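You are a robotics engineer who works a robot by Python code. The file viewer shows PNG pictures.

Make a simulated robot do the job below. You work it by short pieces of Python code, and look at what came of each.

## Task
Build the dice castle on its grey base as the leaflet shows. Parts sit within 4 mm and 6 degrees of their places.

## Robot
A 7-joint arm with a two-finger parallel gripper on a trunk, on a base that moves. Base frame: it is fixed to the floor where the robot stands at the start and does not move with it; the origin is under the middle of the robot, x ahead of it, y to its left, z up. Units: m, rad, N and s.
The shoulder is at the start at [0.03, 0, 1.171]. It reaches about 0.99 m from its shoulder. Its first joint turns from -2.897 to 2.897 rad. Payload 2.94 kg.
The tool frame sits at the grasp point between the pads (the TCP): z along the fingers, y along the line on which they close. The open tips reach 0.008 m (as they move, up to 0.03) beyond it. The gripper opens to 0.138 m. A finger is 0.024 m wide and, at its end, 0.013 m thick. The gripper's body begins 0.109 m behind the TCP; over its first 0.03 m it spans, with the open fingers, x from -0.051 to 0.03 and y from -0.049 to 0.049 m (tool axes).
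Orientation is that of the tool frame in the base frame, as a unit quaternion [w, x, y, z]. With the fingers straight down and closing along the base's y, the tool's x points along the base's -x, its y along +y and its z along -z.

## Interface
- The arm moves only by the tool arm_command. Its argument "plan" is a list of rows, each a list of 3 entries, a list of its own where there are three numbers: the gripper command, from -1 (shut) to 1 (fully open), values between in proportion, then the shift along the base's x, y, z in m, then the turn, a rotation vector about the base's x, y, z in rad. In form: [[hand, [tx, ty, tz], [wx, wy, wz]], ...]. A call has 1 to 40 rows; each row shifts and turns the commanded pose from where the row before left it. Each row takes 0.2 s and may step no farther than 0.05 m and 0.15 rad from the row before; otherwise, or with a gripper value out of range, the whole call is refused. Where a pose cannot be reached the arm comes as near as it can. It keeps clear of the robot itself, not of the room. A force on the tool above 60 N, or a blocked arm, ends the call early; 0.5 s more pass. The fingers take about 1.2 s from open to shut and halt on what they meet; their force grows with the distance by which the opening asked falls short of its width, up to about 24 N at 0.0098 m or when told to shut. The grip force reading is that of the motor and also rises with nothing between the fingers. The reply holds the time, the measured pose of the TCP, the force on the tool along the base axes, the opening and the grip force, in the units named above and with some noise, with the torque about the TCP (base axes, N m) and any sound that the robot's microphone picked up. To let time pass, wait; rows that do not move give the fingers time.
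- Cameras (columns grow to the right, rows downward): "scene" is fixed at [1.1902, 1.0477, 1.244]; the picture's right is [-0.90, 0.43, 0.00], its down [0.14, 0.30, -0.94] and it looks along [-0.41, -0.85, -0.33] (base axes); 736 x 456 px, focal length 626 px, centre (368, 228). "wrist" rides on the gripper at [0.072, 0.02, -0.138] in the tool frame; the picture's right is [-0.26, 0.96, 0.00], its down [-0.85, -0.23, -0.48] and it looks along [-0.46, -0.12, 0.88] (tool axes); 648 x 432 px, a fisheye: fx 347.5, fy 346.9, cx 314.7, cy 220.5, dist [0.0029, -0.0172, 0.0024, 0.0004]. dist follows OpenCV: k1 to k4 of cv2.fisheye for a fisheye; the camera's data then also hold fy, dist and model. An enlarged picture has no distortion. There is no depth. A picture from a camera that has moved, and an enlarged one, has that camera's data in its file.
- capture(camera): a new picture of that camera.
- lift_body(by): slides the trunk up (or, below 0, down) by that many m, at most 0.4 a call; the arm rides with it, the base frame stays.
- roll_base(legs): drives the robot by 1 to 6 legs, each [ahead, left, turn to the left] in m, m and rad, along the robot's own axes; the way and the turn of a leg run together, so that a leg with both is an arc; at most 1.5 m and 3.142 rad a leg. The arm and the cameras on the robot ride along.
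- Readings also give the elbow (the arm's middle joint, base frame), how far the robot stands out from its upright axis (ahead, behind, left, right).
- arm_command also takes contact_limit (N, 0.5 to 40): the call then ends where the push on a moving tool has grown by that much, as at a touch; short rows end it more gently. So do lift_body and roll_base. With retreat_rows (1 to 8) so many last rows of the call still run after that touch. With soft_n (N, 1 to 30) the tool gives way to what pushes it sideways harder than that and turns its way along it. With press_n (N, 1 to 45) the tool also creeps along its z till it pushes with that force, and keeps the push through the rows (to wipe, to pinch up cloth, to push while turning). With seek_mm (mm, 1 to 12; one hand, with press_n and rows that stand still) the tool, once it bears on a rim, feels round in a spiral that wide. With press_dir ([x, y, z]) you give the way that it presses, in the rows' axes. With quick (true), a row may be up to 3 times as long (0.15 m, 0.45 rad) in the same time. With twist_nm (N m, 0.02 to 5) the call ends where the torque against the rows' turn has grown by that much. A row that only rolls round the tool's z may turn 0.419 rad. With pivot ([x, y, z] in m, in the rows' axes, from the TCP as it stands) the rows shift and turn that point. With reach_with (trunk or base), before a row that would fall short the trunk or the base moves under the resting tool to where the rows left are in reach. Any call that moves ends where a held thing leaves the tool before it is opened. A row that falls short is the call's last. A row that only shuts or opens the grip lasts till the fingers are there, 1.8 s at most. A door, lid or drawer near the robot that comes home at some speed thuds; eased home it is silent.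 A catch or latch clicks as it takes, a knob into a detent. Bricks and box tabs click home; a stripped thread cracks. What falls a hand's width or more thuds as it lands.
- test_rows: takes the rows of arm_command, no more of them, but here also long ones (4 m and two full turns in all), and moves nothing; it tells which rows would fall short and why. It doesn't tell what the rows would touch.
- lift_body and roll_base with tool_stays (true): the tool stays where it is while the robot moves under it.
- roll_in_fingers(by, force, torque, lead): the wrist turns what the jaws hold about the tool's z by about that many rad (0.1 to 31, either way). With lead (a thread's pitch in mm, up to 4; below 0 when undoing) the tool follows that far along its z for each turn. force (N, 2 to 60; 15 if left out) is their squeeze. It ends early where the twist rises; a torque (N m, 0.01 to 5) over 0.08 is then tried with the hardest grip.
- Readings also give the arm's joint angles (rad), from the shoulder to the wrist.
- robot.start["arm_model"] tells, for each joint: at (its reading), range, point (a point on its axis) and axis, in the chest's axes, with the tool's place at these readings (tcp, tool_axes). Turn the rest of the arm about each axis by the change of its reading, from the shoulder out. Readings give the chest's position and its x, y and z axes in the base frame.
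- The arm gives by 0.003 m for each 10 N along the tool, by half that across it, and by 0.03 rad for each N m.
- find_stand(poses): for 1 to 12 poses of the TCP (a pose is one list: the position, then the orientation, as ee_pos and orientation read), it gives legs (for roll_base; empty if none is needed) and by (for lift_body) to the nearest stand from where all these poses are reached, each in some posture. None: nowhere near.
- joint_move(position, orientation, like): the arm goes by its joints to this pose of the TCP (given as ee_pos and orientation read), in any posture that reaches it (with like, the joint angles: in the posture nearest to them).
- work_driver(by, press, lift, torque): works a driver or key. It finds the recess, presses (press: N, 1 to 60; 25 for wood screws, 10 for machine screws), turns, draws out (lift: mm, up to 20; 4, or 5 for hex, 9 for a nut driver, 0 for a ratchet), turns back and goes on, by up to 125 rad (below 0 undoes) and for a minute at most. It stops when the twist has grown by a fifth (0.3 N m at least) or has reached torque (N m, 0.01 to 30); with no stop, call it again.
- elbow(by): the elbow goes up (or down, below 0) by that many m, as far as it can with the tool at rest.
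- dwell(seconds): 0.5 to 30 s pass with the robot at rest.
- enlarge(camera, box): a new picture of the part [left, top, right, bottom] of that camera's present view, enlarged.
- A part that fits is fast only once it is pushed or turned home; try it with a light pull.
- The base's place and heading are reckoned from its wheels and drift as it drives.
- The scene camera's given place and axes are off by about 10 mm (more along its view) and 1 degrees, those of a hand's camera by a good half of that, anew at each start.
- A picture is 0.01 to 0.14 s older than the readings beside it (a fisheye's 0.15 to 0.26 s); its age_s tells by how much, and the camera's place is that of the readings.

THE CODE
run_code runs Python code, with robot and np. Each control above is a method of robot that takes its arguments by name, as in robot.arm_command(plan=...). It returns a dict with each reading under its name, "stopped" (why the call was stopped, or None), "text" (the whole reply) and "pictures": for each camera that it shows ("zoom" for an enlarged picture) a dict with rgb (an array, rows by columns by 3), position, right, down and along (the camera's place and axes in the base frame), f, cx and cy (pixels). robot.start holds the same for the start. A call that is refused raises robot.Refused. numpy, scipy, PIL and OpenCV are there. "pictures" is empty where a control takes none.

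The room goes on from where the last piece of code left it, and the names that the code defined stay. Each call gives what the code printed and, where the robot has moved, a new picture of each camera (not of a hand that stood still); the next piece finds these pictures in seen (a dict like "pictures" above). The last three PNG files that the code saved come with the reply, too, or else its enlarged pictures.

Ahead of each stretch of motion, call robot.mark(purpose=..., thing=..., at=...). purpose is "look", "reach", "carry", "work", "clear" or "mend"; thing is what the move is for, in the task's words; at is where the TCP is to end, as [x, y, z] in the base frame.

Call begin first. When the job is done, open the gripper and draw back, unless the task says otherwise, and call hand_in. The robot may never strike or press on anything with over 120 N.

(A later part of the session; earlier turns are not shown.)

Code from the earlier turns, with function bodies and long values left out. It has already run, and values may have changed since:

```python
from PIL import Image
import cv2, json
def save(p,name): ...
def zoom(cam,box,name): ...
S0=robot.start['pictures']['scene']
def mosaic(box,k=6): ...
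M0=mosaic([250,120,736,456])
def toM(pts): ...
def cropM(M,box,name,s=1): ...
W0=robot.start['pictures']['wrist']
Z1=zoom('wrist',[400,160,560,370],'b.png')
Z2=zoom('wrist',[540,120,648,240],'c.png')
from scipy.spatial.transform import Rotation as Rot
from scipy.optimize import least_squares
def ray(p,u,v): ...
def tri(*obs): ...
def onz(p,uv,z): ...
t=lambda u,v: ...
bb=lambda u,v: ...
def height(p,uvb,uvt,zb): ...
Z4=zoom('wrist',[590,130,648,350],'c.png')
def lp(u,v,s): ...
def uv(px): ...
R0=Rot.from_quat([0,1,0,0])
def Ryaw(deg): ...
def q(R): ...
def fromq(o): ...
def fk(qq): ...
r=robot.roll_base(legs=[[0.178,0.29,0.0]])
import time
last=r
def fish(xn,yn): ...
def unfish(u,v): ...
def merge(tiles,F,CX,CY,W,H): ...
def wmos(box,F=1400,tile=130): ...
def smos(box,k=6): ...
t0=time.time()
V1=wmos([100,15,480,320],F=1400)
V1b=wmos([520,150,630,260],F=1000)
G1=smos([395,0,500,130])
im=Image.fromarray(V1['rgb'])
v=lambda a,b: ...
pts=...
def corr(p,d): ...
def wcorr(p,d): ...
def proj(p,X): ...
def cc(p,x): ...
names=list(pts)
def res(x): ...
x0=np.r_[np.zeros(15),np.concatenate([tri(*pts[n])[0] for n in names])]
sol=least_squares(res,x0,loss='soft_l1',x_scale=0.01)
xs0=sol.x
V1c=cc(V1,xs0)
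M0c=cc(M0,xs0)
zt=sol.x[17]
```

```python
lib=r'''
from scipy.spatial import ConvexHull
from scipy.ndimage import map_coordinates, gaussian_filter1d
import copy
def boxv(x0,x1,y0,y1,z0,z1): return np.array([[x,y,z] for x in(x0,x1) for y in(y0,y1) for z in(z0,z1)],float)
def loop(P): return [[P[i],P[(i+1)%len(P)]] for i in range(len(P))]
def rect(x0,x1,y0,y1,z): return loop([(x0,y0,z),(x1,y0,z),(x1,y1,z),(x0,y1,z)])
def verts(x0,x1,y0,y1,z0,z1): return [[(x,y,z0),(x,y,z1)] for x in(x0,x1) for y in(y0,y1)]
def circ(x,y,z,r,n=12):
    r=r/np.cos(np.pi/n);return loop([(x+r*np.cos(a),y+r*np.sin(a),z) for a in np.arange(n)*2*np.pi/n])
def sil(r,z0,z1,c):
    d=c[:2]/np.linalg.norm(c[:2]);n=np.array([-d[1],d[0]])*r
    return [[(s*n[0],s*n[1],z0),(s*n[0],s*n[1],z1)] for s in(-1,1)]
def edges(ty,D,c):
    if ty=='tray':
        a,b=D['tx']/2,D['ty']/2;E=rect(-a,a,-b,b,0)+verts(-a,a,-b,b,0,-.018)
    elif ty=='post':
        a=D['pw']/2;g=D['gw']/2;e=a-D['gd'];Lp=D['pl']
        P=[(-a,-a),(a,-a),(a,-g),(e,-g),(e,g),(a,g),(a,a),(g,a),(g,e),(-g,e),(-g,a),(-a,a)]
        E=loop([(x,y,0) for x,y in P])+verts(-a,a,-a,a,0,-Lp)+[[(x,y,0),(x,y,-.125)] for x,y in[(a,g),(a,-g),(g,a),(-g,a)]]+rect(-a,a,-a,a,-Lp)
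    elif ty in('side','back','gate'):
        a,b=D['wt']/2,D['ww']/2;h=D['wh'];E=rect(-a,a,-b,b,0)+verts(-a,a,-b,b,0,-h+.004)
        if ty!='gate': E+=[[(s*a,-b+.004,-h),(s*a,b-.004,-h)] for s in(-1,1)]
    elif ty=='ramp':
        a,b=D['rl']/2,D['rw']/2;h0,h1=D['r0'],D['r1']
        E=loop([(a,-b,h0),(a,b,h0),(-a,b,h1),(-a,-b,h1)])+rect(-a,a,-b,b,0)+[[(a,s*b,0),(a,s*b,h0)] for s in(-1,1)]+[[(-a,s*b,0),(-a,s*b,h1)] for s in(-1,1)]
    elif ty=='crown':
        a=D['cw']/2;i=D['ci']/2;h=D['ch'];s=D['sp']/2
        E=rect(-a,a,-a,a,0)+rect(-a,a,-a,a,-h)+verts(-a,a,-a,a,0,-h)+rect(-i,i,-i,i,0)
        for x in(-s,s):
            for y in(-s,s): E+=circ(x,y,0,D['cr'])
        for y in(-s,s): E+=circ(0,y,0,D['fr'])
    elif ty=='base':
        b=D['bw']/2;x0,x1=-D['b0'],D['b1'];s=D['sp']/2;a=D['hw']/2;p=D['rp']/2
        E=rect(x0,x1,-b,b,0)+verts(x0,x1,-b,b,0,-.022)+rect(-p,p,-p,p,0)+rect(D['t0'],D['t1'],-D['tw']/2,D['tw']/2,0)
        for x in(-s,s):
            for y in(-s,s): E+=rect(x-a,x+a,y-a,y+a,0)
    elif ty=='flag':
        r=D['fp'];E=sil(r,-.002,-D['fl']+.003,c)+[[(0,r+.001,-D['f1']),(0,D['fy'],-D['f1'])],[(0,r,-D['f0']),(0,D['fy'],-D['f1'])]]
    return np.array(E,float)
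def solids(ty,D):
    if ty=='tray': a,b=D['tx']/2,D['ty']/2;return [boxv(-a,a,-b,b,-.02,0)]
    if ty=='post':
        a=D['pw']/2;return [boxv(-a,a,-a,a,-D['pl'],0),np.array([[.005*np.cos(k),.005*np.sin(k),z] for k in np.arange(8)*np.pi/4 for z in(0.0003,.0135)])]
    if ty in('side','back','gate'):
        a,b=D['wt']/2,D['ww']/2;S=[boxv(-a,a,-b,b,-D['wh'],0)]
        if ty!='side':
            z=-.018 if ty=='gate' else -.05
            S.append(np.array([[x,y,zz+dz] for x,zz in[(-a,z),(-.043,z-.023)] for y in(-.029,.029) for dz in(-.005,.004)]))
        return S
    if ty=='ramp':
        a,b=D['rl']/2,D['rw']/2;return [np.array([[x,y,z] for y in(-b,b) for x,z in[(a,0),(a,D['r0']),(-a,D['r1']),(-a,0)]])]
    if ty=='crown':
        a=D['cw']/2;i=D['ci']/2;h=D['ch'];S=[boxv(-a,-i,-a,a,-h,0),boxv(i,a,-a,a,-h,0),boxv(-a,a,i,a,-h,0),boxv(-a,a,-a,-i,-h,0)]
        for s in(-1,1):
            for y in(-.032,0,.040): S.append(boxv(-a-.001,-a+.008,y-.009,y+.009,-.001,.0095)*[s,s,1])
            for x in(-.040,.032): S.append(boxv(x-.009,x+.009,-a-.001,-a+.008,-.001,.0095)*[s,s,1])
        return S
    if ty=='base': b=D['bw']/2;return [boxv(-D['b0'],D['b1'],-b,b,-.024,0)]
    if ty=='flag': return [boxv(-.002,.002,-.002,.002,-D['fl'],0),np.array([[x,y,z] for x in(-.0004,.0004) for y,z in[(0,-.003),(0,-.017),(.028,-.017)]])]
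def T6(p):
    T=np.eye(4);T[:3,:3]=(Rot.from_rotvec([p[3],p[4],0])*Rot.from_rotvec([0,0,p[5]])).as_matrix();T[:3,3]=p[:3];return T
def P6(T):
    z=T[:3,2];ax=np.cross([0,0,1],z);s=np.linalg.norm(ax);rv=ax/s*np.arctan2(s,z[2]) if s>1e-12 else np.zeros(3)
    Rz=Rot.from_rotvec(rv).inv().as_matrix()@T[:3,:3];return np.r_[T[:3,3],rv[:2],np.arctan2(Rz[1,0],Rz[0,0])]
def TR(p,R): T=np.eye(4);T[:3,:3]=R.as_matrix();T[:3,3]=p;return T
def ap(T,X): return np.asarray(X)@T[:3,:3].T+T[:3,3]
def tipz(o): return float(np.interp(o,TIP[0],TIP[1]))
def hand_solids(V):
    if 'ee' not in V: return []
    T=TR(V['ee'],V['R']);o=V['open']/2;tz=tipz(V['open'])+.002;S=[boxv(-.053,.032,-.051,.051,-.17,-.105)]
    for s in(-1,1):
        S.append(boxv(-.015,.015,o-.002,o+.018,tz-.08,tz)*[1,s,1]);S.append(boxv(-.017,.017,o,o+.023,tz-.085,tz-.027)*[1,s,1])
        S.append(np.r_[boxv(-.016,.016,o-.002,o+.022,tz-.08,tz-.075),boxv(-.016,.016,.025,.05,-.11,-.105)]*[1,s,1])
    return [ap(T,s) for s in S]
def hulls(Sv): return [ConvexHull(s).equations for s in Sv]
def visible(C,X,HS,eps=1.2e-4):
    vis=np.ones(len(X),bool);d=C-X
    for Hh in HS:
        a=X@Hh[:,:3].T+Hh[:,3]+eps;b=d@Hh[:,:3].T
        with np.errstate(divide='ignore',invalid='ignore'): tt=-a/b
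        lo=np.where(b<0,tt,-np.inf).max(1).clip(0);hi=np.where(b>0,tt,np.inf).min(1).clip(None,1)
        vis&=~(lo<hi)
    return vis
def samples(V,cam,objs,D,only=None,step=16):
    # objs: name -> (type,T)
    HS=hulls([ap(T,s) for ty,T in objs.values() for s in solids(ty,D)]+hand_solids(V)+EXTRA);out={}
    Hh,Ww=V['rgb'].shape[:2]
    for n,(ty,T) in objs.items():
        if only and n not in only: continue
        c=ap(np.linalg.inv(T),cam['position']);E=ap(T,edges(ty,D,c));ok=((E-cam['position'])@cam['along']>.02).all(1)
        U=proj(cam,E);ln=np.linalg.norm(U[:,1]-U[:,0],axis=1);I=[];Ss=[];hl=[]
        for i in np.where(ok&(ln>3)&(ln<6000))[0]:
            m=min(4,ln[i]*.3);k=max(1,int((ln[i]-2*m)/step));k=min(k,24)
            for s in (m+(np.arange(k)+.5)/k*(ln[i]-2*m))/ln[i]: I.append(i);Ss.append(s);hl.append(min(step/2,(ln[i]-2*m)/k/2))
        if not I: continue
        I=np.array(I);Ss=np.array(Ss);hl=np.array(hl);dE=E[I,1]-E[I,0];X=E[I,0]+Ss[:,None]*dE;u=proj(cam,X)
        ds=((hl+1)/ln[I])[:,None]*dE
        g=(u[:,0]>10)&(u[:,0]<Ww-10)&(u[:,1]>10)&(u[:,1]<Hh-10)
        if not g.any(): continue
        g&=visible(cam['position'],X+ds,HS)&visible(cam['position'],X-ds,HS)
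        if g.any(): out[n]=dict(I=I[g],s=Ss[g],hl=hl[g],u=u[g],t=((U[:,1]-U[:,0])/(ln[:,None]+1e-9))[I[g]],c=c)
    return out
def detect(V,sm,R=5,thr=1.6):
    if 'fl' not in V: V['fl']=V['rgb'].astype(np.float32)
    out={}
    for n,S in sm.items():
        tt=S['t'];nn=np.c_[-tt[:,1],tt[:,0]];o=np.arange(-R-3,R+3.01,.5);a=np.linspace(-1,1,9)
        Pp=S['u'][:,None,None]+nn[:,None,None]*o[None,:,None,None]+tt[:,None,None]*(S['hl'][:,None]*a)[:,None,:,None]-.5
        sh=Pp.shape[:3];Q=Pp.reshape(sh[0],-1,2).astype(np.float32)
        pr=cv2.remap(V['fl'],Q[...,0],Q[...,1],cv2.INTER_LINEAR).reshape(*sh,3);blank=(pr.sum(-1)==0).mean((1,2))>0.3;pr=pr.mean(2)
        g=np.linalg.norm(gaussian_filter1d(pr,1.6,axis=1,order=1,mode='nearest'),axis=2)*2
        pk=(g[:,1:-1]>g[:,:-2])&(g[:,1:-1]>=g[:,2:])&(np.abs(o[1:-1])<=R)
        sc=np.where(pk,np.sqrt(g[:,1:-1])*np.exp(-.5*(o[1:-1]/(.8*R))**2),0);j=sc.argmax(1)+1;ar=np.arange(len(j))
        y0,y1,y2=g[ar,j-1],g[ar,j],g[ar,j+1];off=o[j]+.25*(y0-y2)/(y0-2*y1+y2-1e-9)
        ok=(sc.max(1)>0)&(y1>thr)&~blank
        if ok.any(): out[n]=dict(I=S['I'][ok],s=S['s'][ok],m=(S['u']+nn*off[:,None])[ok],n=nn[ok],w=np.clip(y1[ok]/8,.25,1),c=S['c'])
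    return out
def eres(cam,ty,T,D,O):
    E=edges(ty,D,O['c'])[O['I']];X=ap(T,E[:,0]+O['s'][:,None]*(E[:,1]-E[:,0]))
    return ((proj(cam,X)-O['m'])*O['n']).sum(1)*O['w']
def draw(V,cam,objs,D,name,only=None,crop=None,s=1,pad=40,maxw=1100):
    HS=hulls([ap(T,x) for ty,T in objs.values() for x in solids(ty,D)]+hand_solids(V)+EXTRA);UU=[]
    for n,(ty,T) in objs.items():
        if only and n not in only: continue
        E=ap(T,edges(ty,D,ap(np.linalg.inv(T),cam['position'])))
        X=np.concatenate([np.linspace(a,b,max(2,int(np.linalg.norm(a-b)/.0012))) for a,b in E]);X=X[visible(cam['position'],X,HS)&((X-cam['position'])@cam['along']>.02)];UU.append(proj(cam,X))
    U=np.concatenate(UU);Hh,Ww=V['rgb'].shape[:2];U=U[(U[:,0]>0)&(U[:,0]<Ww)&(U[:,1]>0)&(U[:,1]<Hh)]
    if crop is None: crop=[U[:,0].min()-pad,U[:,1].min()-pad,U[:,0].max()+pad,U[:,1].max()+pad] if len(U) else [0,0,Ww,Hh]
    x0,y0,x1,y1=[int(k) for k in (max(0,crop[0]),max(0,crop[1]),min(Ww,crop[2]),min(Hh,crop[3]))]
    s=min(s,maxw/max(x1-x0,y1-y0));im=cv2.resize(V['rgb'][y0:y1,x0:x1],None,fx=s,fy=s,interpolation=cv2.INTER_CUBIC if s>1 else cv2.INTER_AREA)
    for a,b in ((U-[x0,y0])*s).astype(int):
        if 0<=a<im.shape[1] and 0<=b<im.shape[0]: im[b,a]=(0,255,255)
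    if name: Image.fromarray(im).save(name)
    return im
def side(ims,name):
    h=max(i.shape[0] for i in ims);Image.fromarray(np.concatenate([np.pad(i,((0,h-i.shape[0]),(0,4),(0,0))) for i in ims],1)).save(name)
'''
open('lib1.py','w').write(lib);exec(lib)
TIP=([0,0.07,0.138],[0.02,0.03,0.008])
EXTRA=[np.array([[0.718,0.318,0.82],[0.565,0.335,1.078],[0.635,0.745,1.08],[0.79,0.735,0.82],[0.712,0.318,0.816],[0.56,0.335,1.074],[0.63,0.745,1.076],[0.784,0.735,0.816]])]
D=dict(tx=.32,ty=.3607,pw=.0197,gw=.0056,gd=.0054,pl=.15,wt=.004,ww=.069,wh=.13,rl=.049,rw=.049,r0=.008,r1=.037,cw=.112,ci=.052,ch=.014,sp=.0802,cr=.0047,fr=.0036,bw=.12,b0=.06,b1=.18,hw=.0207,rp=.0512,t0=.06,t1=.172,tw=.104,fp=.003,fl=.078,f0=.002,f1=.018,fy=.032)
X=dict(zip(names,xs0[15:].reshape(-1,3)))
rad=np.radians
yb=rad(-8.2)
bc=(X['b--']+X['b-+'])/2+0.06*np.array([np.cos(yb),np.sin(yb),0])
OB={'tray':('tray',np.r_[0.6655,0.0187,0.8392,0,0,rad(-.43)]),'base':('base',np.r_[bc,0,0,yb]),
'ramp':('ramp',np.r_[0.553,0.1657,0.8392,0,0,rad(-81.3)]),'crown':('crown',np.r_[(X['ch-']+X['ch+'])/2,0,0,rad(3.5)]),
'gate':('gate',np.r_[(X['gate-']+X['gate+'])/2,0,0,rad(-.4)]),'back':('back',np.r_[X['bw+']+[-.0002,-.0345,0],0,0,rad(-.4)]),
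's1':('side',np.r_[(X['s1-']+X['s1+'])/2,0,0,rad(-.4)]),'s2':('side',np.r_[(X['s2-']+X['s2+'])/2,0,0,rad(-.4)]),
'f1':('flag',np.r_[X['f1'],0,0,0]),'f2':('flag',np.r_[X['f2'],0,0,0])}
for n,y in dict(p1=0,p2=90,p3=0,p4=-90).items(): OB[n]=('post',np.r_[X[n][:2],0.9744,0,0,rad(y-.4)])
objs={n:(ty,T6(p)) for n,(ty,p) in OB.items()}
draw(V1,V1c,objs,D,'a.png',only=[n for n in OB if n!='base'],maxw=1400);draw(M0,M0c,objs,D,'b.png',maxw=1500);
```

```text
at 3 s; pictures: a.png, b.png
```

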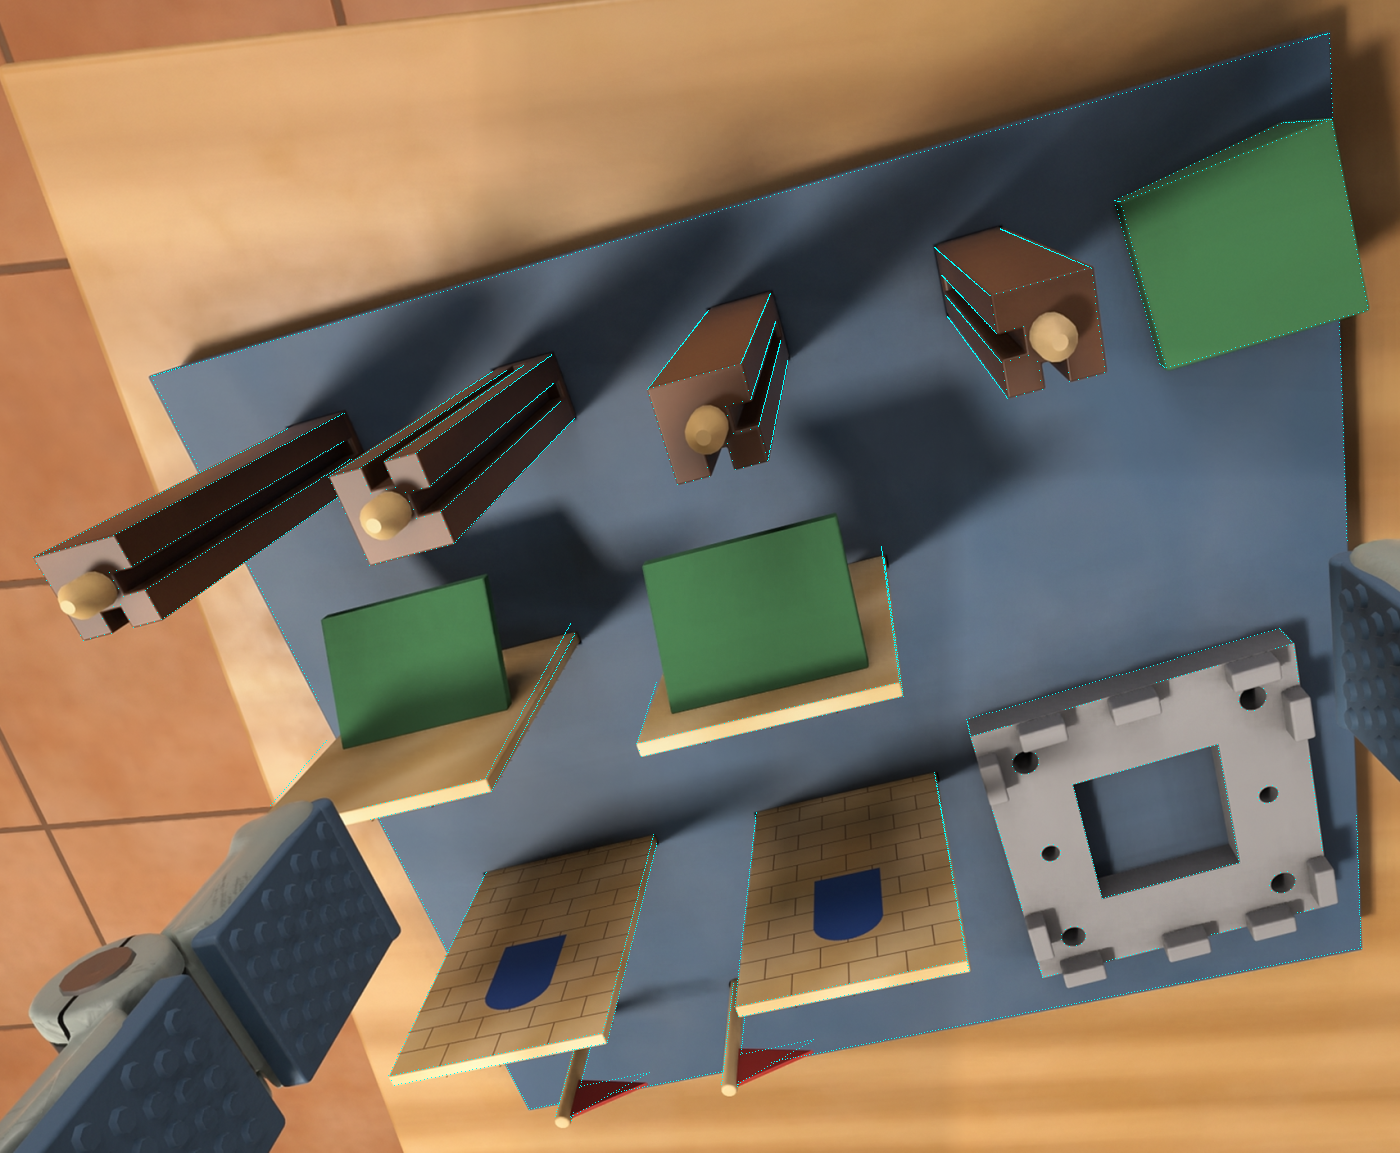

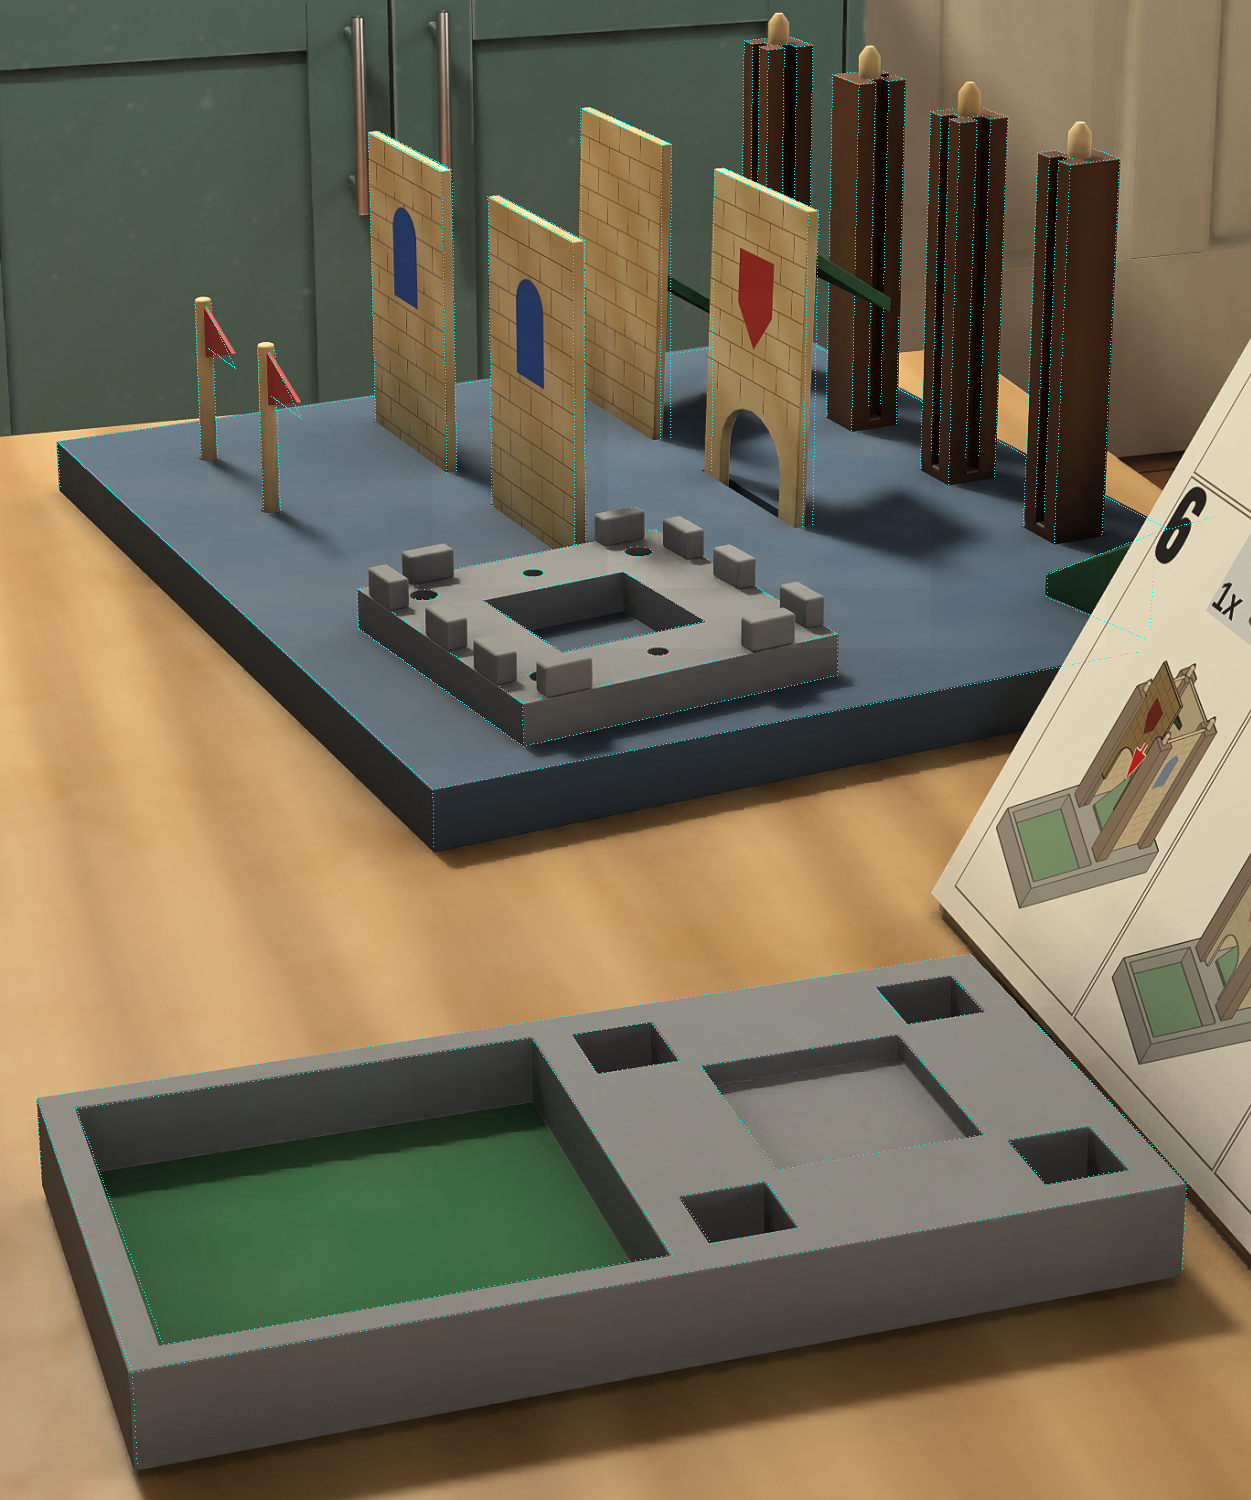

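```python
lib2=r'''
PAR={};PRI={};TY={};VIEWS={}
def setp(k,val,sig,mu=None):
    PAR[k]=np.array(val,float).reshape(-1).copy();PRI[k]=(PAR[k].copy() if mu is None else np.array(mu,float).reshape(-1),np.ones(len(PAR[k]))*sig)
def dims(): return {k[2:]:v[0] for k,v in PAR.items() if k.startswith('d:')}
DT=dict(tray='tx ty',post='pw gw gd pl',side='wt ww wh',back='wt ww wh',gate='wt ww wh',ramp='rl rw r0 r1',crown='cw ci ch sp cr fr',base='bw b0 b1 sp hw rp t0 t1 tw',flag='fp fl f0 f1 fy')
def camof(V):
    if V['cam']=='scene': return corr(V,PAR['cs'])
    return wcorr(corr(V,PAR['he']),PAR['v:'+V['stop']])
def camkeys(V): return ['cs'] if V['cam']=='scene' else ['he','v:'+V['stop']]
def objsof(V): return {k:(TY[k],T6(PAR[k])) for k in V['objs']}
def addview(name,V,stop,objs,sig=(.0004,)*3+(.0008,)*3):
    V['stop']=stop;V['objs']=list(objs);VIEWS[name]=V;V.setdefault('obs',{})
    if V['cam']=='wrist' and 'v:'+stop not in PAR: setp('v:'+stop,np.zeros(6),np.array(sig))
def observe(vn,R=5,only=None):
    for n in vn:
        V=VIEWS[n];o=detect(V,samples(V,camof(V),objsof(V),dims(),only),R)
        if only is None: V['obs']=o
        else:
            for k in only: V['obs'].pop(k,None)
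            V['obs'].update(o)
def solve(vn,free=None,it=3,sig=1.2,c=0.8,only=None):
    keys=[k for k in PAR if free is None or k in free];ix={};n=0
    for k in keys: ix[k]=n;n+=len(PAR[k])
    for _ in range(it):
        Hs=np.zeros((n,n));g=np.zeros(n);Dm=dims()
        for k in keys:
            mu,s=PRI[k];sl=np.arange(ix[k],ix[k]+len(s));Hs[sl,sl]+=1/s**2;g[sl]+=(PAR[k]-mu)/s**2
        for v_ in vn:
            V=VIEWS[v_];cam=camof(V);pc=[]
            for k in camkeys(V):
                if k in ix:
                    for j in range(6): PAR[k][j]+=1e-6;pc.append((ix[k]+j,camof(V)));PAR[k][j]-=1e-6
            for k,O in V['obs'].items():
                if (only and k not in only) or k not in V['objs']: continue
                ty=TY[k];T=T6(PAR[k]);r0=eres(cam,ty,T,Dm,O);J=[];I=[]
                for i,cm in pc: I.append(i);J.append(eres(cm,ty,T,Dm,O))
                if k in ix:
                    for j in range(6): p=PAR[k].copy();p[j]+=1e-6;I.append(ix[k]+j);J.append(eres(cam,ty,T6(p),Dm,O))
                for d in DT[ty].split():
                    if 'd:'+d in ix: D2=dict(Dm);D2[d]+=1e-6;I.append(ix['d:'+d]);J.append(eres(cam,ty,T,D2,O))
                if not I: continue
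                J=(np.array(J)-r0).T/1e-6;w=1/(1+(r0/O['w']/c)**2)/sig**2
                Hs[np.ix_(I,I)]+=J.T@(J*w[:,None]);g[I]+=J.T@(w*r0)
        dx=-np.linalg.solve(Hs,g)
        for k in keys: PAR[k]+=dx[ix[k]:ix[k]+len(PAR[k])]
    sd=np.sqrt(np.diag(np.linalg.inv(Hs)));return {k:sd[ix[k]:ix[k]+len(PAR[k])] for k in keys}
def report(vn,only=None):
    for v_ in vn:
        V=VIEWS[v_];cam=camof(V);Dm=dims()
        print(v_,' '.join('%s:%d/%.2f'%(k,len(O['w']),np.median(np.abs(eres(cam,TY[k],T6(PAR[k]),Dm,O)/O['w']))) for k,O in V['obs'].items() if not only or k in only))
def fit(vn,free=None,Rs=(8,5,3),only=None):
    for R in Rs: observe(vn,R,only);sd=solve(vn,free,c=max(.7,R/4),only=only)
    return sd
def f6(p): return '[%.2f %.2f %.2f | %.2f %.2f %.2f]'%(*(np.array(p[:3])*1000),*np.degrees(p[3:6]))
def show(vn,name=None,**k): V=VIEWS[vn];return draw(V,camof(V),objsof(V),dims(),name,**k)
'''
open('lib2.py','w').write(lib2);exec(lib2)
D.update(fy=.031,f1=.017)
for k,x in D.items(): setp('d:'+k,x,0.002)
setp('cs',xs0[:6],np.array([.01,.01,.015]+[.017]*3),np.zeros(6));setp('he',xs0[6:12],np.array([.005]*3+[.01]*3),np.zeros(6))
for n,(ty,p) in OB.items():
    TY[n]=ty;tl=1e-4 if ty in('tray','base','ramp','crown') else .03
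    if n in('gate','back'): p[4]=-.025
    if ty=='flag': p[5]=rad(1)
    setp(n,p,np.array([.02]*3+[tl,tl,.2]))
NOW=list(OB)
EXTRA=[np.array([onz(M0c,(20*2+1050-4,558*2),0.824),onz(M0c,(321*2+1050-4,35*2),1.082),[0.635,0.745,1.082],[0.79,0.735,0.82]])]
print(EXTRA[0]);EXTRA=[np.r_[EXTRA[0],EXTRA[0]+[-.005,0,-.003]]]
addview('M0',M0,'0',NOW);addview('V1',V1,'1',NOW);addview('V1b',V1b,'1',NOW)
for n,Z in dict(Z1=Z1,Z2=Z2,Z4=Z4).items():
    Z.update(cam='wrist',ee=np.array(robot.start['ee_pos']),R=R0,open=.1382);addview(n,Z,'0',NOW,sig=(.004,.004,.0004,.0008,.0008,.004))
PAR['v:0'][:]=np.r_[xs0[12:14],0,0,0,xs0[14]]
t0=time.time();sd=fit(list(VIEWS));print(time.time()-t0)
report(VIEWS)
for k in PAR:
    if not k.startswith('d:'): print(k,f6(PAR[k]),f6(sd[k]))
print({k:round(x*1000,2) for k,x in dims().items()})
```

```text
[[0.7186 0.2952 0.824 ]
 [0.5589 0.3068 1.082 ]
 [0.635  0.745  1.082 ]
 [0.79   0.735  0.82  ]]
1.4365527629852295
M0 tray:55/0.06 base:283/0.11 ramp:9/0.38 crown:131/0.05 gate:73/0.32 back:58/0.30 s1:69/0.27 s2:71/0.23 f1:21/0.18 f2:20/0.19 p1:72/0.16 p2:99/0.18 p3:163/0.14 p4:119/0.11
V1 tray:69/0.22 ramp:88/0.09 crown:160/0.06 gate:62/0.19 back:46/0.35 s1:78/0.18 s2:75/0.20 f1:12/0.26 f2:14/0.19 p1:106/0.13 p2:106/0.12 p3:53/0.20 p4:53/0.28
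V1b base:37/0.23
Z1 tray:33/0.07 back:37/0.06 s1:30/0.12 f1:10/0.89 p1:27/0.16 p4:9/0.01
Z2 tray:16/0.28 base:7/0.44 ramp:38/0.23 p4:112/0.04
Z4 tray:14/0.26 base:113/0.15 ramp:27/0.13 p4:86/0.05
cs [-0.97 -7.05 10.22 | 0.58 0.19 0.44] [6.51 3.52 4.92 | 0.02 0.29 0.10]
he [1.99 -0.77 1.34 | -0.93 -0.08 -0.36] [3.59 3.51 3.50 | 0.04 0.15 0.27]
tray [665.50 17.87 839.86 | -0.00 -0.00 -0.39] [3.55 3.54 3.52 | 0.01 0.01 0.31]
base [817.82 415.44 845.73 | 0.00 0.00 -8.53] [3.77 3.79 3.52 | 0.01 0.01 0.31]
ramp [553.47 164.82 840.31 | -0.00 -0.00 -80.95] [3.46 3.56 3.52 | 0.01 0.01 0.33]
crown [737.67 121.76 853.96 | -0.00 -0.00 3.51] [3.49 3.57 3.51 | 0.01 0.01 0.31]
gate [616.79 13.40 953.20 | 0.02 -1.91 -0.49] [3.55 3.53 3.47 | 0.12 0.09 0.32]
back [616.09 -96.70 953.28 | -0.10 -1.83 -0.41] [3.73 3.58 3.47 | 0.12 0.09 0.33]
s1 [704.81 -97.33 953.27 | -0.10 -0.03 -0.48] [3.74 3.59 3.47 | 0.09 0.08 0.32]
s2 [705.54 12.83 953.25 | -0.00 -0.09 -0.53] [3.56 3.55 3.47 | 0.09 0.09 0.32]
f1 [779.76 -116.84 902.91 | -0.49 -0.05 -0.86] [3.81 3.68 3.75 | 0.74 0.39 0.81]
f2 [780.34 -51.65 902.85 | -0.91 0.23 -0.13] [3.69 3.65 3.75 | 0.53 0.35 0.80]
p1 [539.58 -116.27 974.01 | 0.05 0.01 -0.60] [3.77 3.62 3.46 | 0.12 0.05 0.35]
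p2 [540.05 -46.19 973.98 | 0.01 -0.01 89.34] [3.64 3.59 3.46 | 0.09 0.04 0.36]
p3 [540.59 23.87 974.01 | 0.06 -0.02 -0.56] [3.54 3.57 3.46 | 0.06 0.05 0.39]
p4 [541.19 94.11 973.96 | -0.06 0.05 -90.74] [3.48 3.56 3.46 | 0.11 0.09 0.37]
v:1 [0.03 0.06 -0.11 | -0.04 0.03 0.00] [0.40 0.40 0.31 | 0.03 0.04 0.04]
v:0 [-3.00 -4.96 0.10 | 0.04 -0.04 0.01] [1.70 1.39 0.31 | 0.03 0.04 0.05]
{'tx': np.float64(320.12), 'ty': np.float64(360.01), 'pw': np.float64(19.8), 'gw': np.float64(4.87), 'gd': np.float64(5.31), 'pl': np.float64(150.0), 'wt': np.float64(3.87), 'ww': np.float64(68.92), 'wh': np.float64(130.0), 'rl': np.float64(49.58), 'rw': np.float64(49.57), 'r0': np.float64(7.28), 'r1': np.float64(35.6), 'cw': np.float64(111.99), 'ci': np.float64(52.09), 'ch': np.float64(13.75), 'sp': np.float64(80.03), 'cr': np.float64(4.48), 'fr': np.float64(3.29), 'bw': np.float64(119.7), 'b0': np.float64(59.99), 'b1': np.float64(180.01), 'hw': np.float64(20.59), 'rp': np.float64(51.09), 't0': np.float64(59.98), 't1': np.float64(172.18), 'tw': np.float64(104.53), 'fp': np.float64(2.99), 'fl': np.float64(78.0), 'f0': np.float64(4.05), 'f1': np.float64(14.92), 'fy': np.float64(32.1)}
at 3 s; pictures: none, as the robot has not moved
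```

```python
lib3=r'''
def gcmd(o): return float(np.clip(2*o/0.1382-1,-1,1))
def mkrows(p0,Ra,wps,Rb=None,o0=None,o1=None,rot=(0,1),grip=(0,1),blend=.04,vmax=.044,wmax=.14,yaw=None,nmin=3,acc=3):
    P=[np.array(p0,float)]+[np.array(w,float) for w in wps];pts=[P[0]]
    for i in range(1,len(P)-1):
        a,b,c=P[i-1],P[i],P[i+1];la,lc=np.linalg.norm(b-a),np.linalg.norm(c-b)
        bl=blend[i-1] if hasattr(blend,'__len__') else blend
        da=min(bl,la*(.95 if i==1 else .5));dc=min(bl,lc*(.95 if i==len(P)-2 else .5));A=b+(a-b)*da/la;C=b+(c-b)*dc/lc
        pts+=[(1-s)**2*A+2*s*(1-s)*b+s*s*C for s in np.linspace(0,1,15)]
    pts=np.array(pts+[P[-1]]);S=np.r_[0,np.cumsum(np.linalg.norm(np.diff(pts,axis=0),axis=1)+1e-9)];Lt=S[-1];u=np.linspace(0,1,801)
    pos=lambda uu:np.stack([np.interp(uu*Lt,S,pts[:,k]) for k in range(3)],-1)
    if Rb is None: Rb=Ra
    yv=np.array([0,0,0. if yaw is None else np.radians(yaw)]);rv=(Rb*Ra.inv()*Rot.from_rotvec(-yv)).as_rotvec();ang=np.linalg.norm(rv+yv)
    def fr(uu,ab):
        x=np.clip((uu-ab[0])/(ab[1]-ab[0]),0,1);return .65*x+.35*x*x*(3-2*x)
    dt=np.maximum(Lt/800/vmax,np.diff(fr(u,rot))*ang/wmax);dt=np.maximum(dt,gaussian_filter1d(dt,25,mode='nearest'));tau=np.r_[0,np.cumsum(dt)]
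    Tt=tau[-1];n=max(nmin,int(np.ceil(Tt+acc if Tt>acc else 2*np.sqrt(Tt*acc))));k=np.arange(n)+.5;a=min(acc,n/2)
    vel=np.minimum(1,np.minimum(k,n-k)/a);uu=np.interp(np.r_[0,np.cumsum(vel)]/vel.sum()*Tt,tau,u)
    X=pos(uu);f=fr(uu,rot);Rs=[Rot.from_rotvec(rv*x)*Rot.from_rotvec(yv*x) for x in f];rows=[]
    for i in range(n):
        o=o0 if o1 is None else o0+(o1-o0)*np.clip((uu[i+1]-grip[0])/(grip[1]-grip[0]),0,1)
        rows.append([gcmd(o),[float(x) for x in X[i+1]-X[i]],[float(x) for x in (Rs[i+1]*Rs[i].inv()).as_rotvec()]])
    return rows
def brief(r):
    R=fromq(r['orientation']);p=P6(TR(r['ee_pos'],R*R0.inv()))
    snd=[l for l in r['text'].split('\n') if l.split(':')[0] not in('t','ee_pos','orientation','contact_force','wrist_torque','opening','grasp_force','joint angles','elbow','trunk travel left (down, up)','robot x, y, heading','stands out','chest position','chest axes')]
    print('t',r['t'],f6(p),'F',r['contact_force'],'M',r['wrist_torque'],'open',r['opening'],'gf',r['grasp_force'],'stop',r['stopped'],snd,'\n   q',r['joint angles'],'elb',r['elbow'],'chest',r['chest position'])
def run(rows,**kw):
    global last,CP,CR,CO
    for i in range(0,len(rows),40):
        part=rows[i:i+40];r=robot.arm_command(plan=part,**kw);last=r
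        for g,d,w in part: CP=CP+np.array(d);CR=Rot.from_rotvec(w)*CR
        CO=(part[-1][0]+1)/2*.1382
        LOG.append(({k:x for k,x in r.items() if k!='pictures'},CP.copy(),CR))
        brief(r)
        if r['stopped'] or 'press_n' in kw or 'soft_n' in kw:
            CP=np.array(r['ee_pos']);CR=fromq(r['orientation'])
        if r['stopped']: break
    return r
def go(wps,Rb=None,o=None,kw={},**k):
    return run(mkrows(CP,CR,wps,Rb,CO,o,**k),**kw)
def Tcam(p):
    Rm=np.c_[p['right'],p['down'],p['along']];U,_,Vt=np.linalg.svd(Rm);T=np.eye(4);T[:3,:3]=U@Vt;T[:3,3]=p['position'];return T
'''
open('lib3.py','w').write(lib3);exec(lib3)
LOG=[];CP=np.array(last['ee_pos']);CR=fromq(last['orientation']);CO=.1382
Tr=T6(PAR['ramp']);gp=ap(Tr,[-.008,0,0]);print(gp)
rows=mkrows(CP,CR,[[gp[0],gp[1],1.07],[gp[0],gp[1],1.0]],Ryaw(-81),CO,.078,rot=(0,.85),grip=(0,.6))
print(len(rows),robot.test_rows(plan=rows)['text'])
robot.mark(purpose='reach',thing='green ramp',at=[float(gp[0]),float(gp[1]),0.878])
r=run(rows);print(CP)
for p in (r['pictures'].get('wrist'),robot.capture(camera='wrist')['pictures']['wrist']):
    if p: Tt=np.linalg.inv(TR(r['ee_pos'],fromq(r['orientation'])))@Tcam(p);print(p['position'],Tt[:3,3],Rot.from_matrix(Tt[:3,:3]).as_rotvec())
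for p in (Z1,V1):
    Tt=np.linalg.inv(TR(p['ee'],p['R']))@Tcam(p);print(Tt[:3,3],Rot.from_matrix(Tt[:3,:3]).as_rotvec())
```

```text
[0.5522 0.1727 0.8403]
14 every row is in reach
t 6.4 [552.20 171.20 1000.40 | -0.09 0.07 -80.92] F [0.0, 0.3, 0.1] M [-0.01, 0.0, -0.01] open 0.0781 gf 0.1 stop None ["joints allow a turn about the tool's z of: [2.094, -5.061]"] 
   q [0.307, 0.215, -0.021, 2.222, 0.003, 0.707, 1.086] elb [0.3128, 0.2517, 1.5128] chest [0.1788, 0.2886, 1.1716]
[0.5522 0.1727 1.    ]
[0.5589 0.2462 1.1368] [ 0.0728  0.0182 -0.1365] [-0.348  -0.4515  1.7949]
[ 0.0743  0.0197 -0.1368] [-0.3471 -0.4538  1.7939]
[ 0.0748  0.0186 -0.1363] [-0.3477 -0.455   1.7941]
at 6 s; pictures: scene, wrist
```

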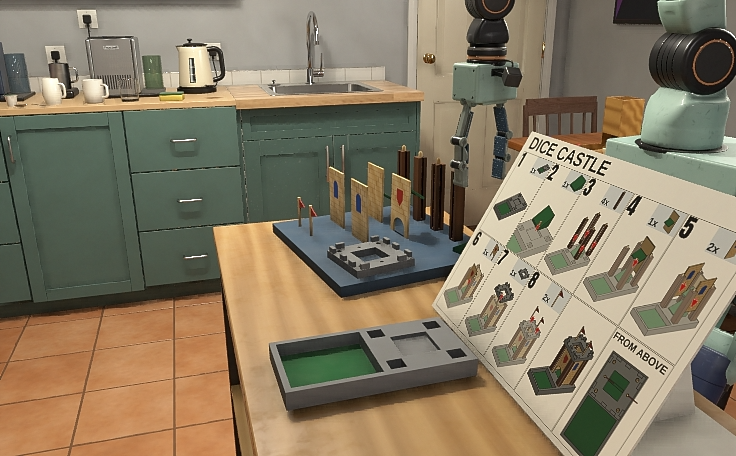

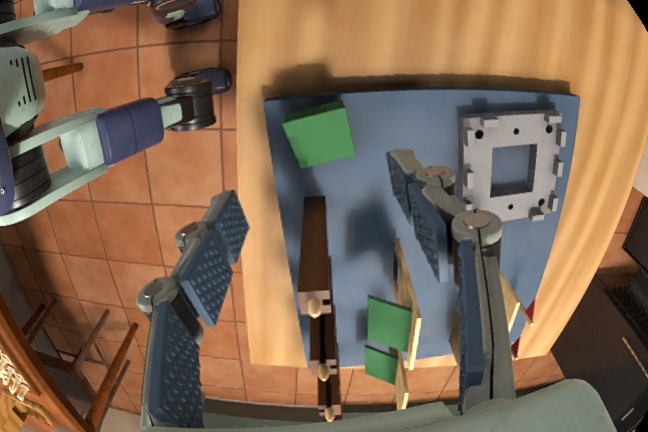

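```python
V2=wmos([200,80,580,400],F=1300);G2=smos([420,110,540,200])
addview('V2',V2,'2',NOW)
sd=fit(['V2'],free=['he','v:2'],Rs=(20,12,8,4),only=['ramp','crown','tray'])
sd=fit(['V2'],free=['he','v:2'],Rs=(6,4));print(f6(PAR['he']));report(['V2'])
sd=solve(list(VIEWS),c=10);sd=solve(list(VIEWS),c=2);sd=fit(list(VIEWS),Rs=(4,3))
report(VIEWS)
def allp():
    for k in PAR:
        if not k.startswith('d:'): print(k,f6(PAR[k]),f6(sd[k]) if k in('cs','he','base','tray') and k in sd else '')
    print({k:round(float(x)*1000,2) for k,x in dims().items()})
allp()
c2=camof(V2);print(V2['rgb'].shape)
u=proj(c2,ap(TR(V2['ee'],V2['R']),[[0,0,.02]]))[0];print(u)
cropM(V2,[0,int(u[1])-250,1100,int(u[1])+400],'a.png')
cropM(G2,[0,0,720,540],'b.png',2)
```

```text
[-1.31 0.87 0.87 | -1.05 -0.22 -0.32]
V2 tray:68/0.21 ramp:65/0.46 crown:157/0.17 gate:53/0.64 p1:8/0.71 p2:22/0.95 p3:110/0.91 p4:121/1.06
M0 tray:55/0.10 base:283/0.10 ramp:10/0.31 crown:131/0.05 gate:74/0.35 back:58/0.32 s1:69/0.28 s2:72/0.27 f1:21/0.16 f2:21/0.24 p1:72/0.17 p2:99/0.19 p3:163/0.16 p4:119/0.10
V1 tray:69/0.20 ramp:88/0.12 crown:160/0.09 gate:62/0.11 back:42/0.32 s1:78/0.18 s2:75/0.18 f1:12/0.12 f2:15/0.19 p1:106/0.11 p2:105/0.12 p3:52/0.24 p4:53/0.34
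V1b base:28/0.28
Z1 tray:33/0.06 back:44/0.13 s1:22/0.12 f1:8/0.85 p1:30/0.18 p4:9/0.04
Z2 tray:15/0.11 base:7/0.48 ramp:38/0.20 p4:112/0.06
Z4 tray:13/0.11 base:110/0.13 ramp:26/0.21 p4:86/0.07
V2 tray:67/0.14 ramp:65/0.14 crown:163/0.15 gate:49/0.41 p1:2/1.90 p2:20/0.72 p3:101/0.61 p4:122/0.74
cs [-3.41 -6.58 8.01 | 0.59 0.15 0.44] [5.75 3.32 3.27 | 0.02 0.29 0.10]
he [0.80 1.63 2.12 | -0.97 -0.11 -0.36] [0.82 1.75 3.08 | 0.03 0.15 0.27]
tray [668.15 16.04 839.19 | -0.00 -0.00 -0.36] [0.72 0.55 3.50 | 0.01 0.01 0.31]
base [820.49 414.60 845.04 | 0.00 0.00 -8.50] [1.74 1.39 3.50 | 0.01 0.01 0.31]
ramp [555.72 163.36 839.54 | 0.00 0.00 -80.99] 
crown [740.32 120.22 853.32 | -0.00 -0.00 3.53] 
gate [619.22 11.53 952.80 | -0.01 -1.88 -0.42] 
back [618.58 -98.80 952.93 | -0.12 -1.84 -0.37] 
s1 [707.51 -99.37 952.87 | -0.11 -0.05 -0.44] 
s2 [708.17 11.03 952.85 | -0.01 -0.12 -0.47] 
f1 [782.71 -118.89 902.30 | -0.56 0.01 -0.70] 
f2 [783.12 -53.58 902.34 | -0.85 0.09 -0.71] 
p1 [541.92 -118.44 973.71 | 0.02 0.00 -0.54] 
p2 [542.35 -48.19 973.64 | -0.01 -0.03 89.41] 
p3 [542.81 22.02 973.69 | 0.05 -0.08 -0.36] 
p4 [543.37 92.36 973.67 | 0.05 -0.05 -90.50] 
v:1 [0.05 0.09 -0.42 | -0.01 0.06 0.05] 
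v:0 [-3.22 -5.66 -0.09 | 0.05 -0.01 0.06] 
v:2 [-0.03 -0.01 0.50 | -0.06 0.03 -0.05] 
{'tx': 320.75, 'ty': 360.82, 'pw': 19.86, 'gw': 4.87, 'gd': 4.99, 'pl': 150.01, 'wt': 3.84, 'ww': 69.11, 'wh': 130.0, 'rl': 49.86, 'rw': 49.69, 'r0': 7.37, 'r1': 35.47, 'cw': 112.23, 'ci': 52.24, 'ch': 13.79, 'sp': 80.21, 'cr': 4.5, 'fr': 3.31, 'bw': 120.0, 'b0': 60.14, 'b1': 180.45, 'hw': 20.63, 'rp': 51.22, 't0': 60.12, 't1': 172.6, 'tw': 104.8, 'fp': 3.0, 'fl': 78.0, 'f0': 4.14, 'f1': 14.85, 'fy': 32.92}
(1700, 1937, 3)
[500.537 622.018]
at 6 s; pictures: a.png, b.png
```

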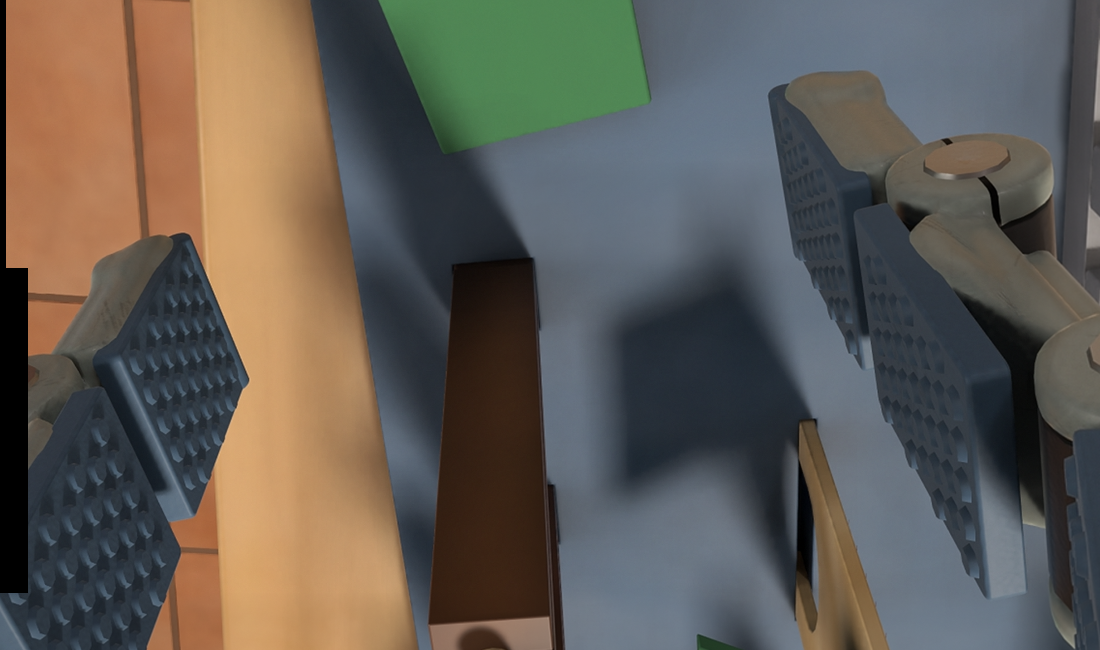

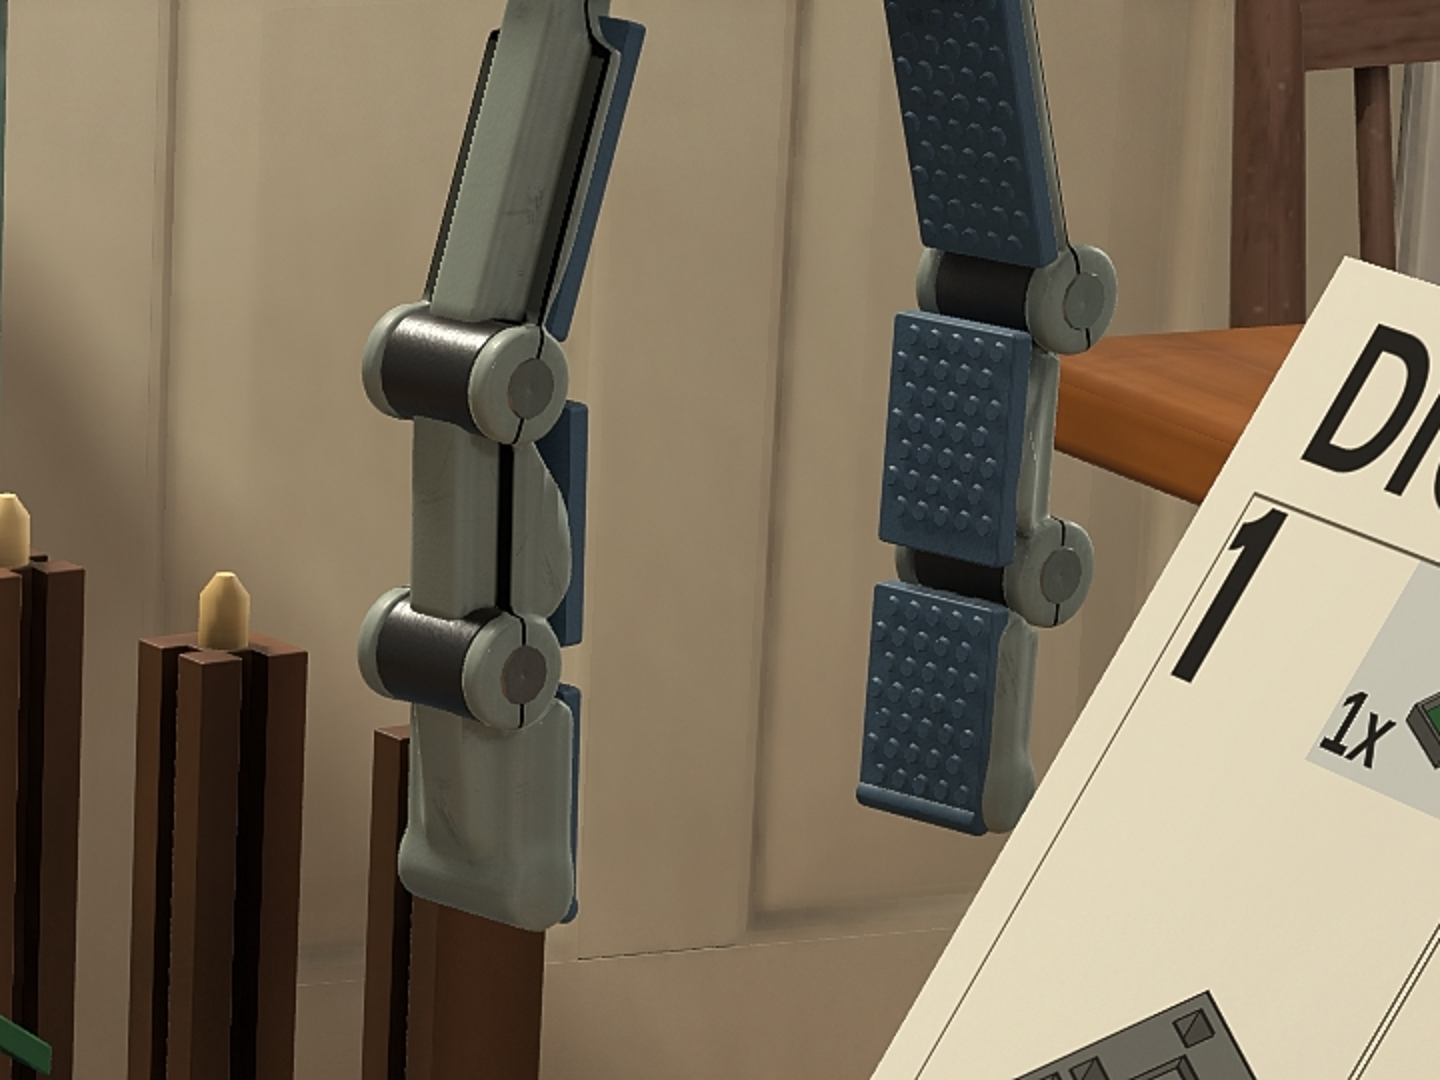

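```python
G2['cam']='scene';g2=corr(G2,PAR['cs']);c2=camof(V2)
TC=np.eye(4);TC[:3,:3]=Rot.from_rotvec([-.3476,-.4534,1.7943]).as_matrix();TC[:3,3]=[.0740,.0188,-.1365]
def toolT(V): 
    p=wcorr(V,PAR['v:'+V['stop']]) if 'stop' in V else V
    return Tcam(p)@np.linalg.inv(TC)
Ti=np.linalg.inv(toolT(V2));print(f6(P6(toolT(V2)@TR([0,0,0],R0))))
for n,a,b in [('cap',(966,156),(523,677)),('tip+x',(188,235),(970,832)),('tip-x',(247,381),(858,802)),('padtop+x',(98,359),(996,610)),('padtop-x',(195,516),(876,585))]:
    X_,e=tri((c2,(a[0],a[1]+372)),(g2,(b[0]/2,b[1]/2)));print(n,X_,ap(Ti,X_),e)
def onplane(cam,uv,T,ax,val):
    o,d=ray(cam,*uv);Ti=np.linalg.inv(T);o=ap(Ti,o);d=Ti[:3,:3]@d;return o+d*(val-o[ax])/d[ax]
for uv_ in [(523,677),(1064,574),(531,388),(1084,301)]: print(onplane(g2,np.array(uv_)/2,toolT(V2),0,.0135))
g1=corr(G1,PAR['cs'])
for uv_ in [(330,600),(49,541),(337,456),(49,413)]: print(onplane(g1,uv_,toolT(V1),0,-.0135))
print(onplane(g1,(68,663),toolT(V1),0,-.011))
for uv_ in [(188,235),(769,92)]: print(onplane(c2,(uv_[0],uv_[1]+372),toolT(V2),2,.024))
```

```text
[551.85 169.95 1000.92 | -0.09 0.02 -80.97]
cap [0.6018 0.191  1.0099] [ 0.0129  0.0526 -0.009 ] [0.0005, 0.0005]
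tip+x [0.5094 0.1743 0.9729] [ 0.011  -0.0413  0.028 ] [0.0001, 0.0001]
tip-x [0.5124 0.1506 0.9726] [-0.0129 -0.042   0.0283] [0.0004, 0.0004]
padtop+x [0.5059 0.1735 1.0056] [ 0.0107 -0.0448 -0.0047] [0.0006, 0.0006]
padtop-x [0.5116 0.1508 1.0056] [-0.0126 -0.0428 -0.0046] [0.0004, 0.0004]
[ 0.0135  0.0526 -0.0089]
[ 0.0135 -0.0547 -0.0093]
[ 0.0135  0.0535 -0.0493]
[ 0.0135 -0.0551 -0.0493]
[-0.0135  0.0816 -0.0302]
[-0.0135 -0.0828 -0.0307]
[-0.0135  0.0825 -0.0704]
[-0.0135 -0.0838 -0.0708]
[-0.011  -0.0737  0.0075]
[ 0.0125 -0.0399  0.024 ]
[0.0122 0.0385 0.024 ]
at 6 s; pictures: none, as the robot has not moved
```

```python
TC[:3,3]=[.0748,.0197,-.1365];TIP=([0,.02,.045,.078,.11,.138],[.028,.030,.031,.029,.021,.008])
def sync(V):
    global CP,CR
    T=toolT(V);print('cmd-true',f6(np.r_[CP-T[:3,3],(CR*Rot.from_matrix(T[:3,:3]).inv()).as_rotvec()]));CP=T[:3,3].copy();CR=Rot.from_matrix(T[:3,:3])
def mark(p,th,at): robot.mark(purpose=p,thing=th,at=[round(float(a),4) for a in at])
def grip(o): return run([[gcmd(o),[0,0,0],[0,0,0]]])
sync(V2)
gp=ap(T6(PAR['ramp']),[-.008,0,0]);gp[2]=.8795
mark('reach','green ramp',gp)
r=go([[gp[0],gp[1],.95],gp],Ryaw(-81),vmax=.03)
if not r['stopped']: r=grip(.040)
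```

```text
cmd-true [1.12 3.70 -0.92 | 0.09 -0.02 -0.03]
t 8.5 [555.60 174.90 878.10 | -0.09 0.07 -80.92] F [-0.4, 1.0, -0.3] M [0.0, 0.03, 0.01] open 0.0781 gf 0.0 stop None ["joints allow a turn about the tool's z of: [2.967, -5.236]"] 
   q [0.295, 0.527, -0.021, 2.257, 0.024, 0.36, 1.08] elb [0.4107, 0.227, 1.4674] chest [0.1788, 0.2885, 1.1715]
t 9.2 [555.50 175.40 878.80 | -0.09 0.07 -80.92] F [-0.1, 0.3, -0.3] M [-0.03, 0.0, 0.0] open 0.0398 gf 0.1 stop None ['mean force: [0.0, -0.27, -0.04]', "joints allow a turn about the tool's z of: [2.967, -5.236]"] 
   q [0.295, 0.525, -0.021, 2.257, 0.024, 0.361, 1.08] elb [0.4117, 0.2279, 1.464] chest [0.1787, 0.2886, 1.1716]
at 9 s; pictures: scene, wrist
```

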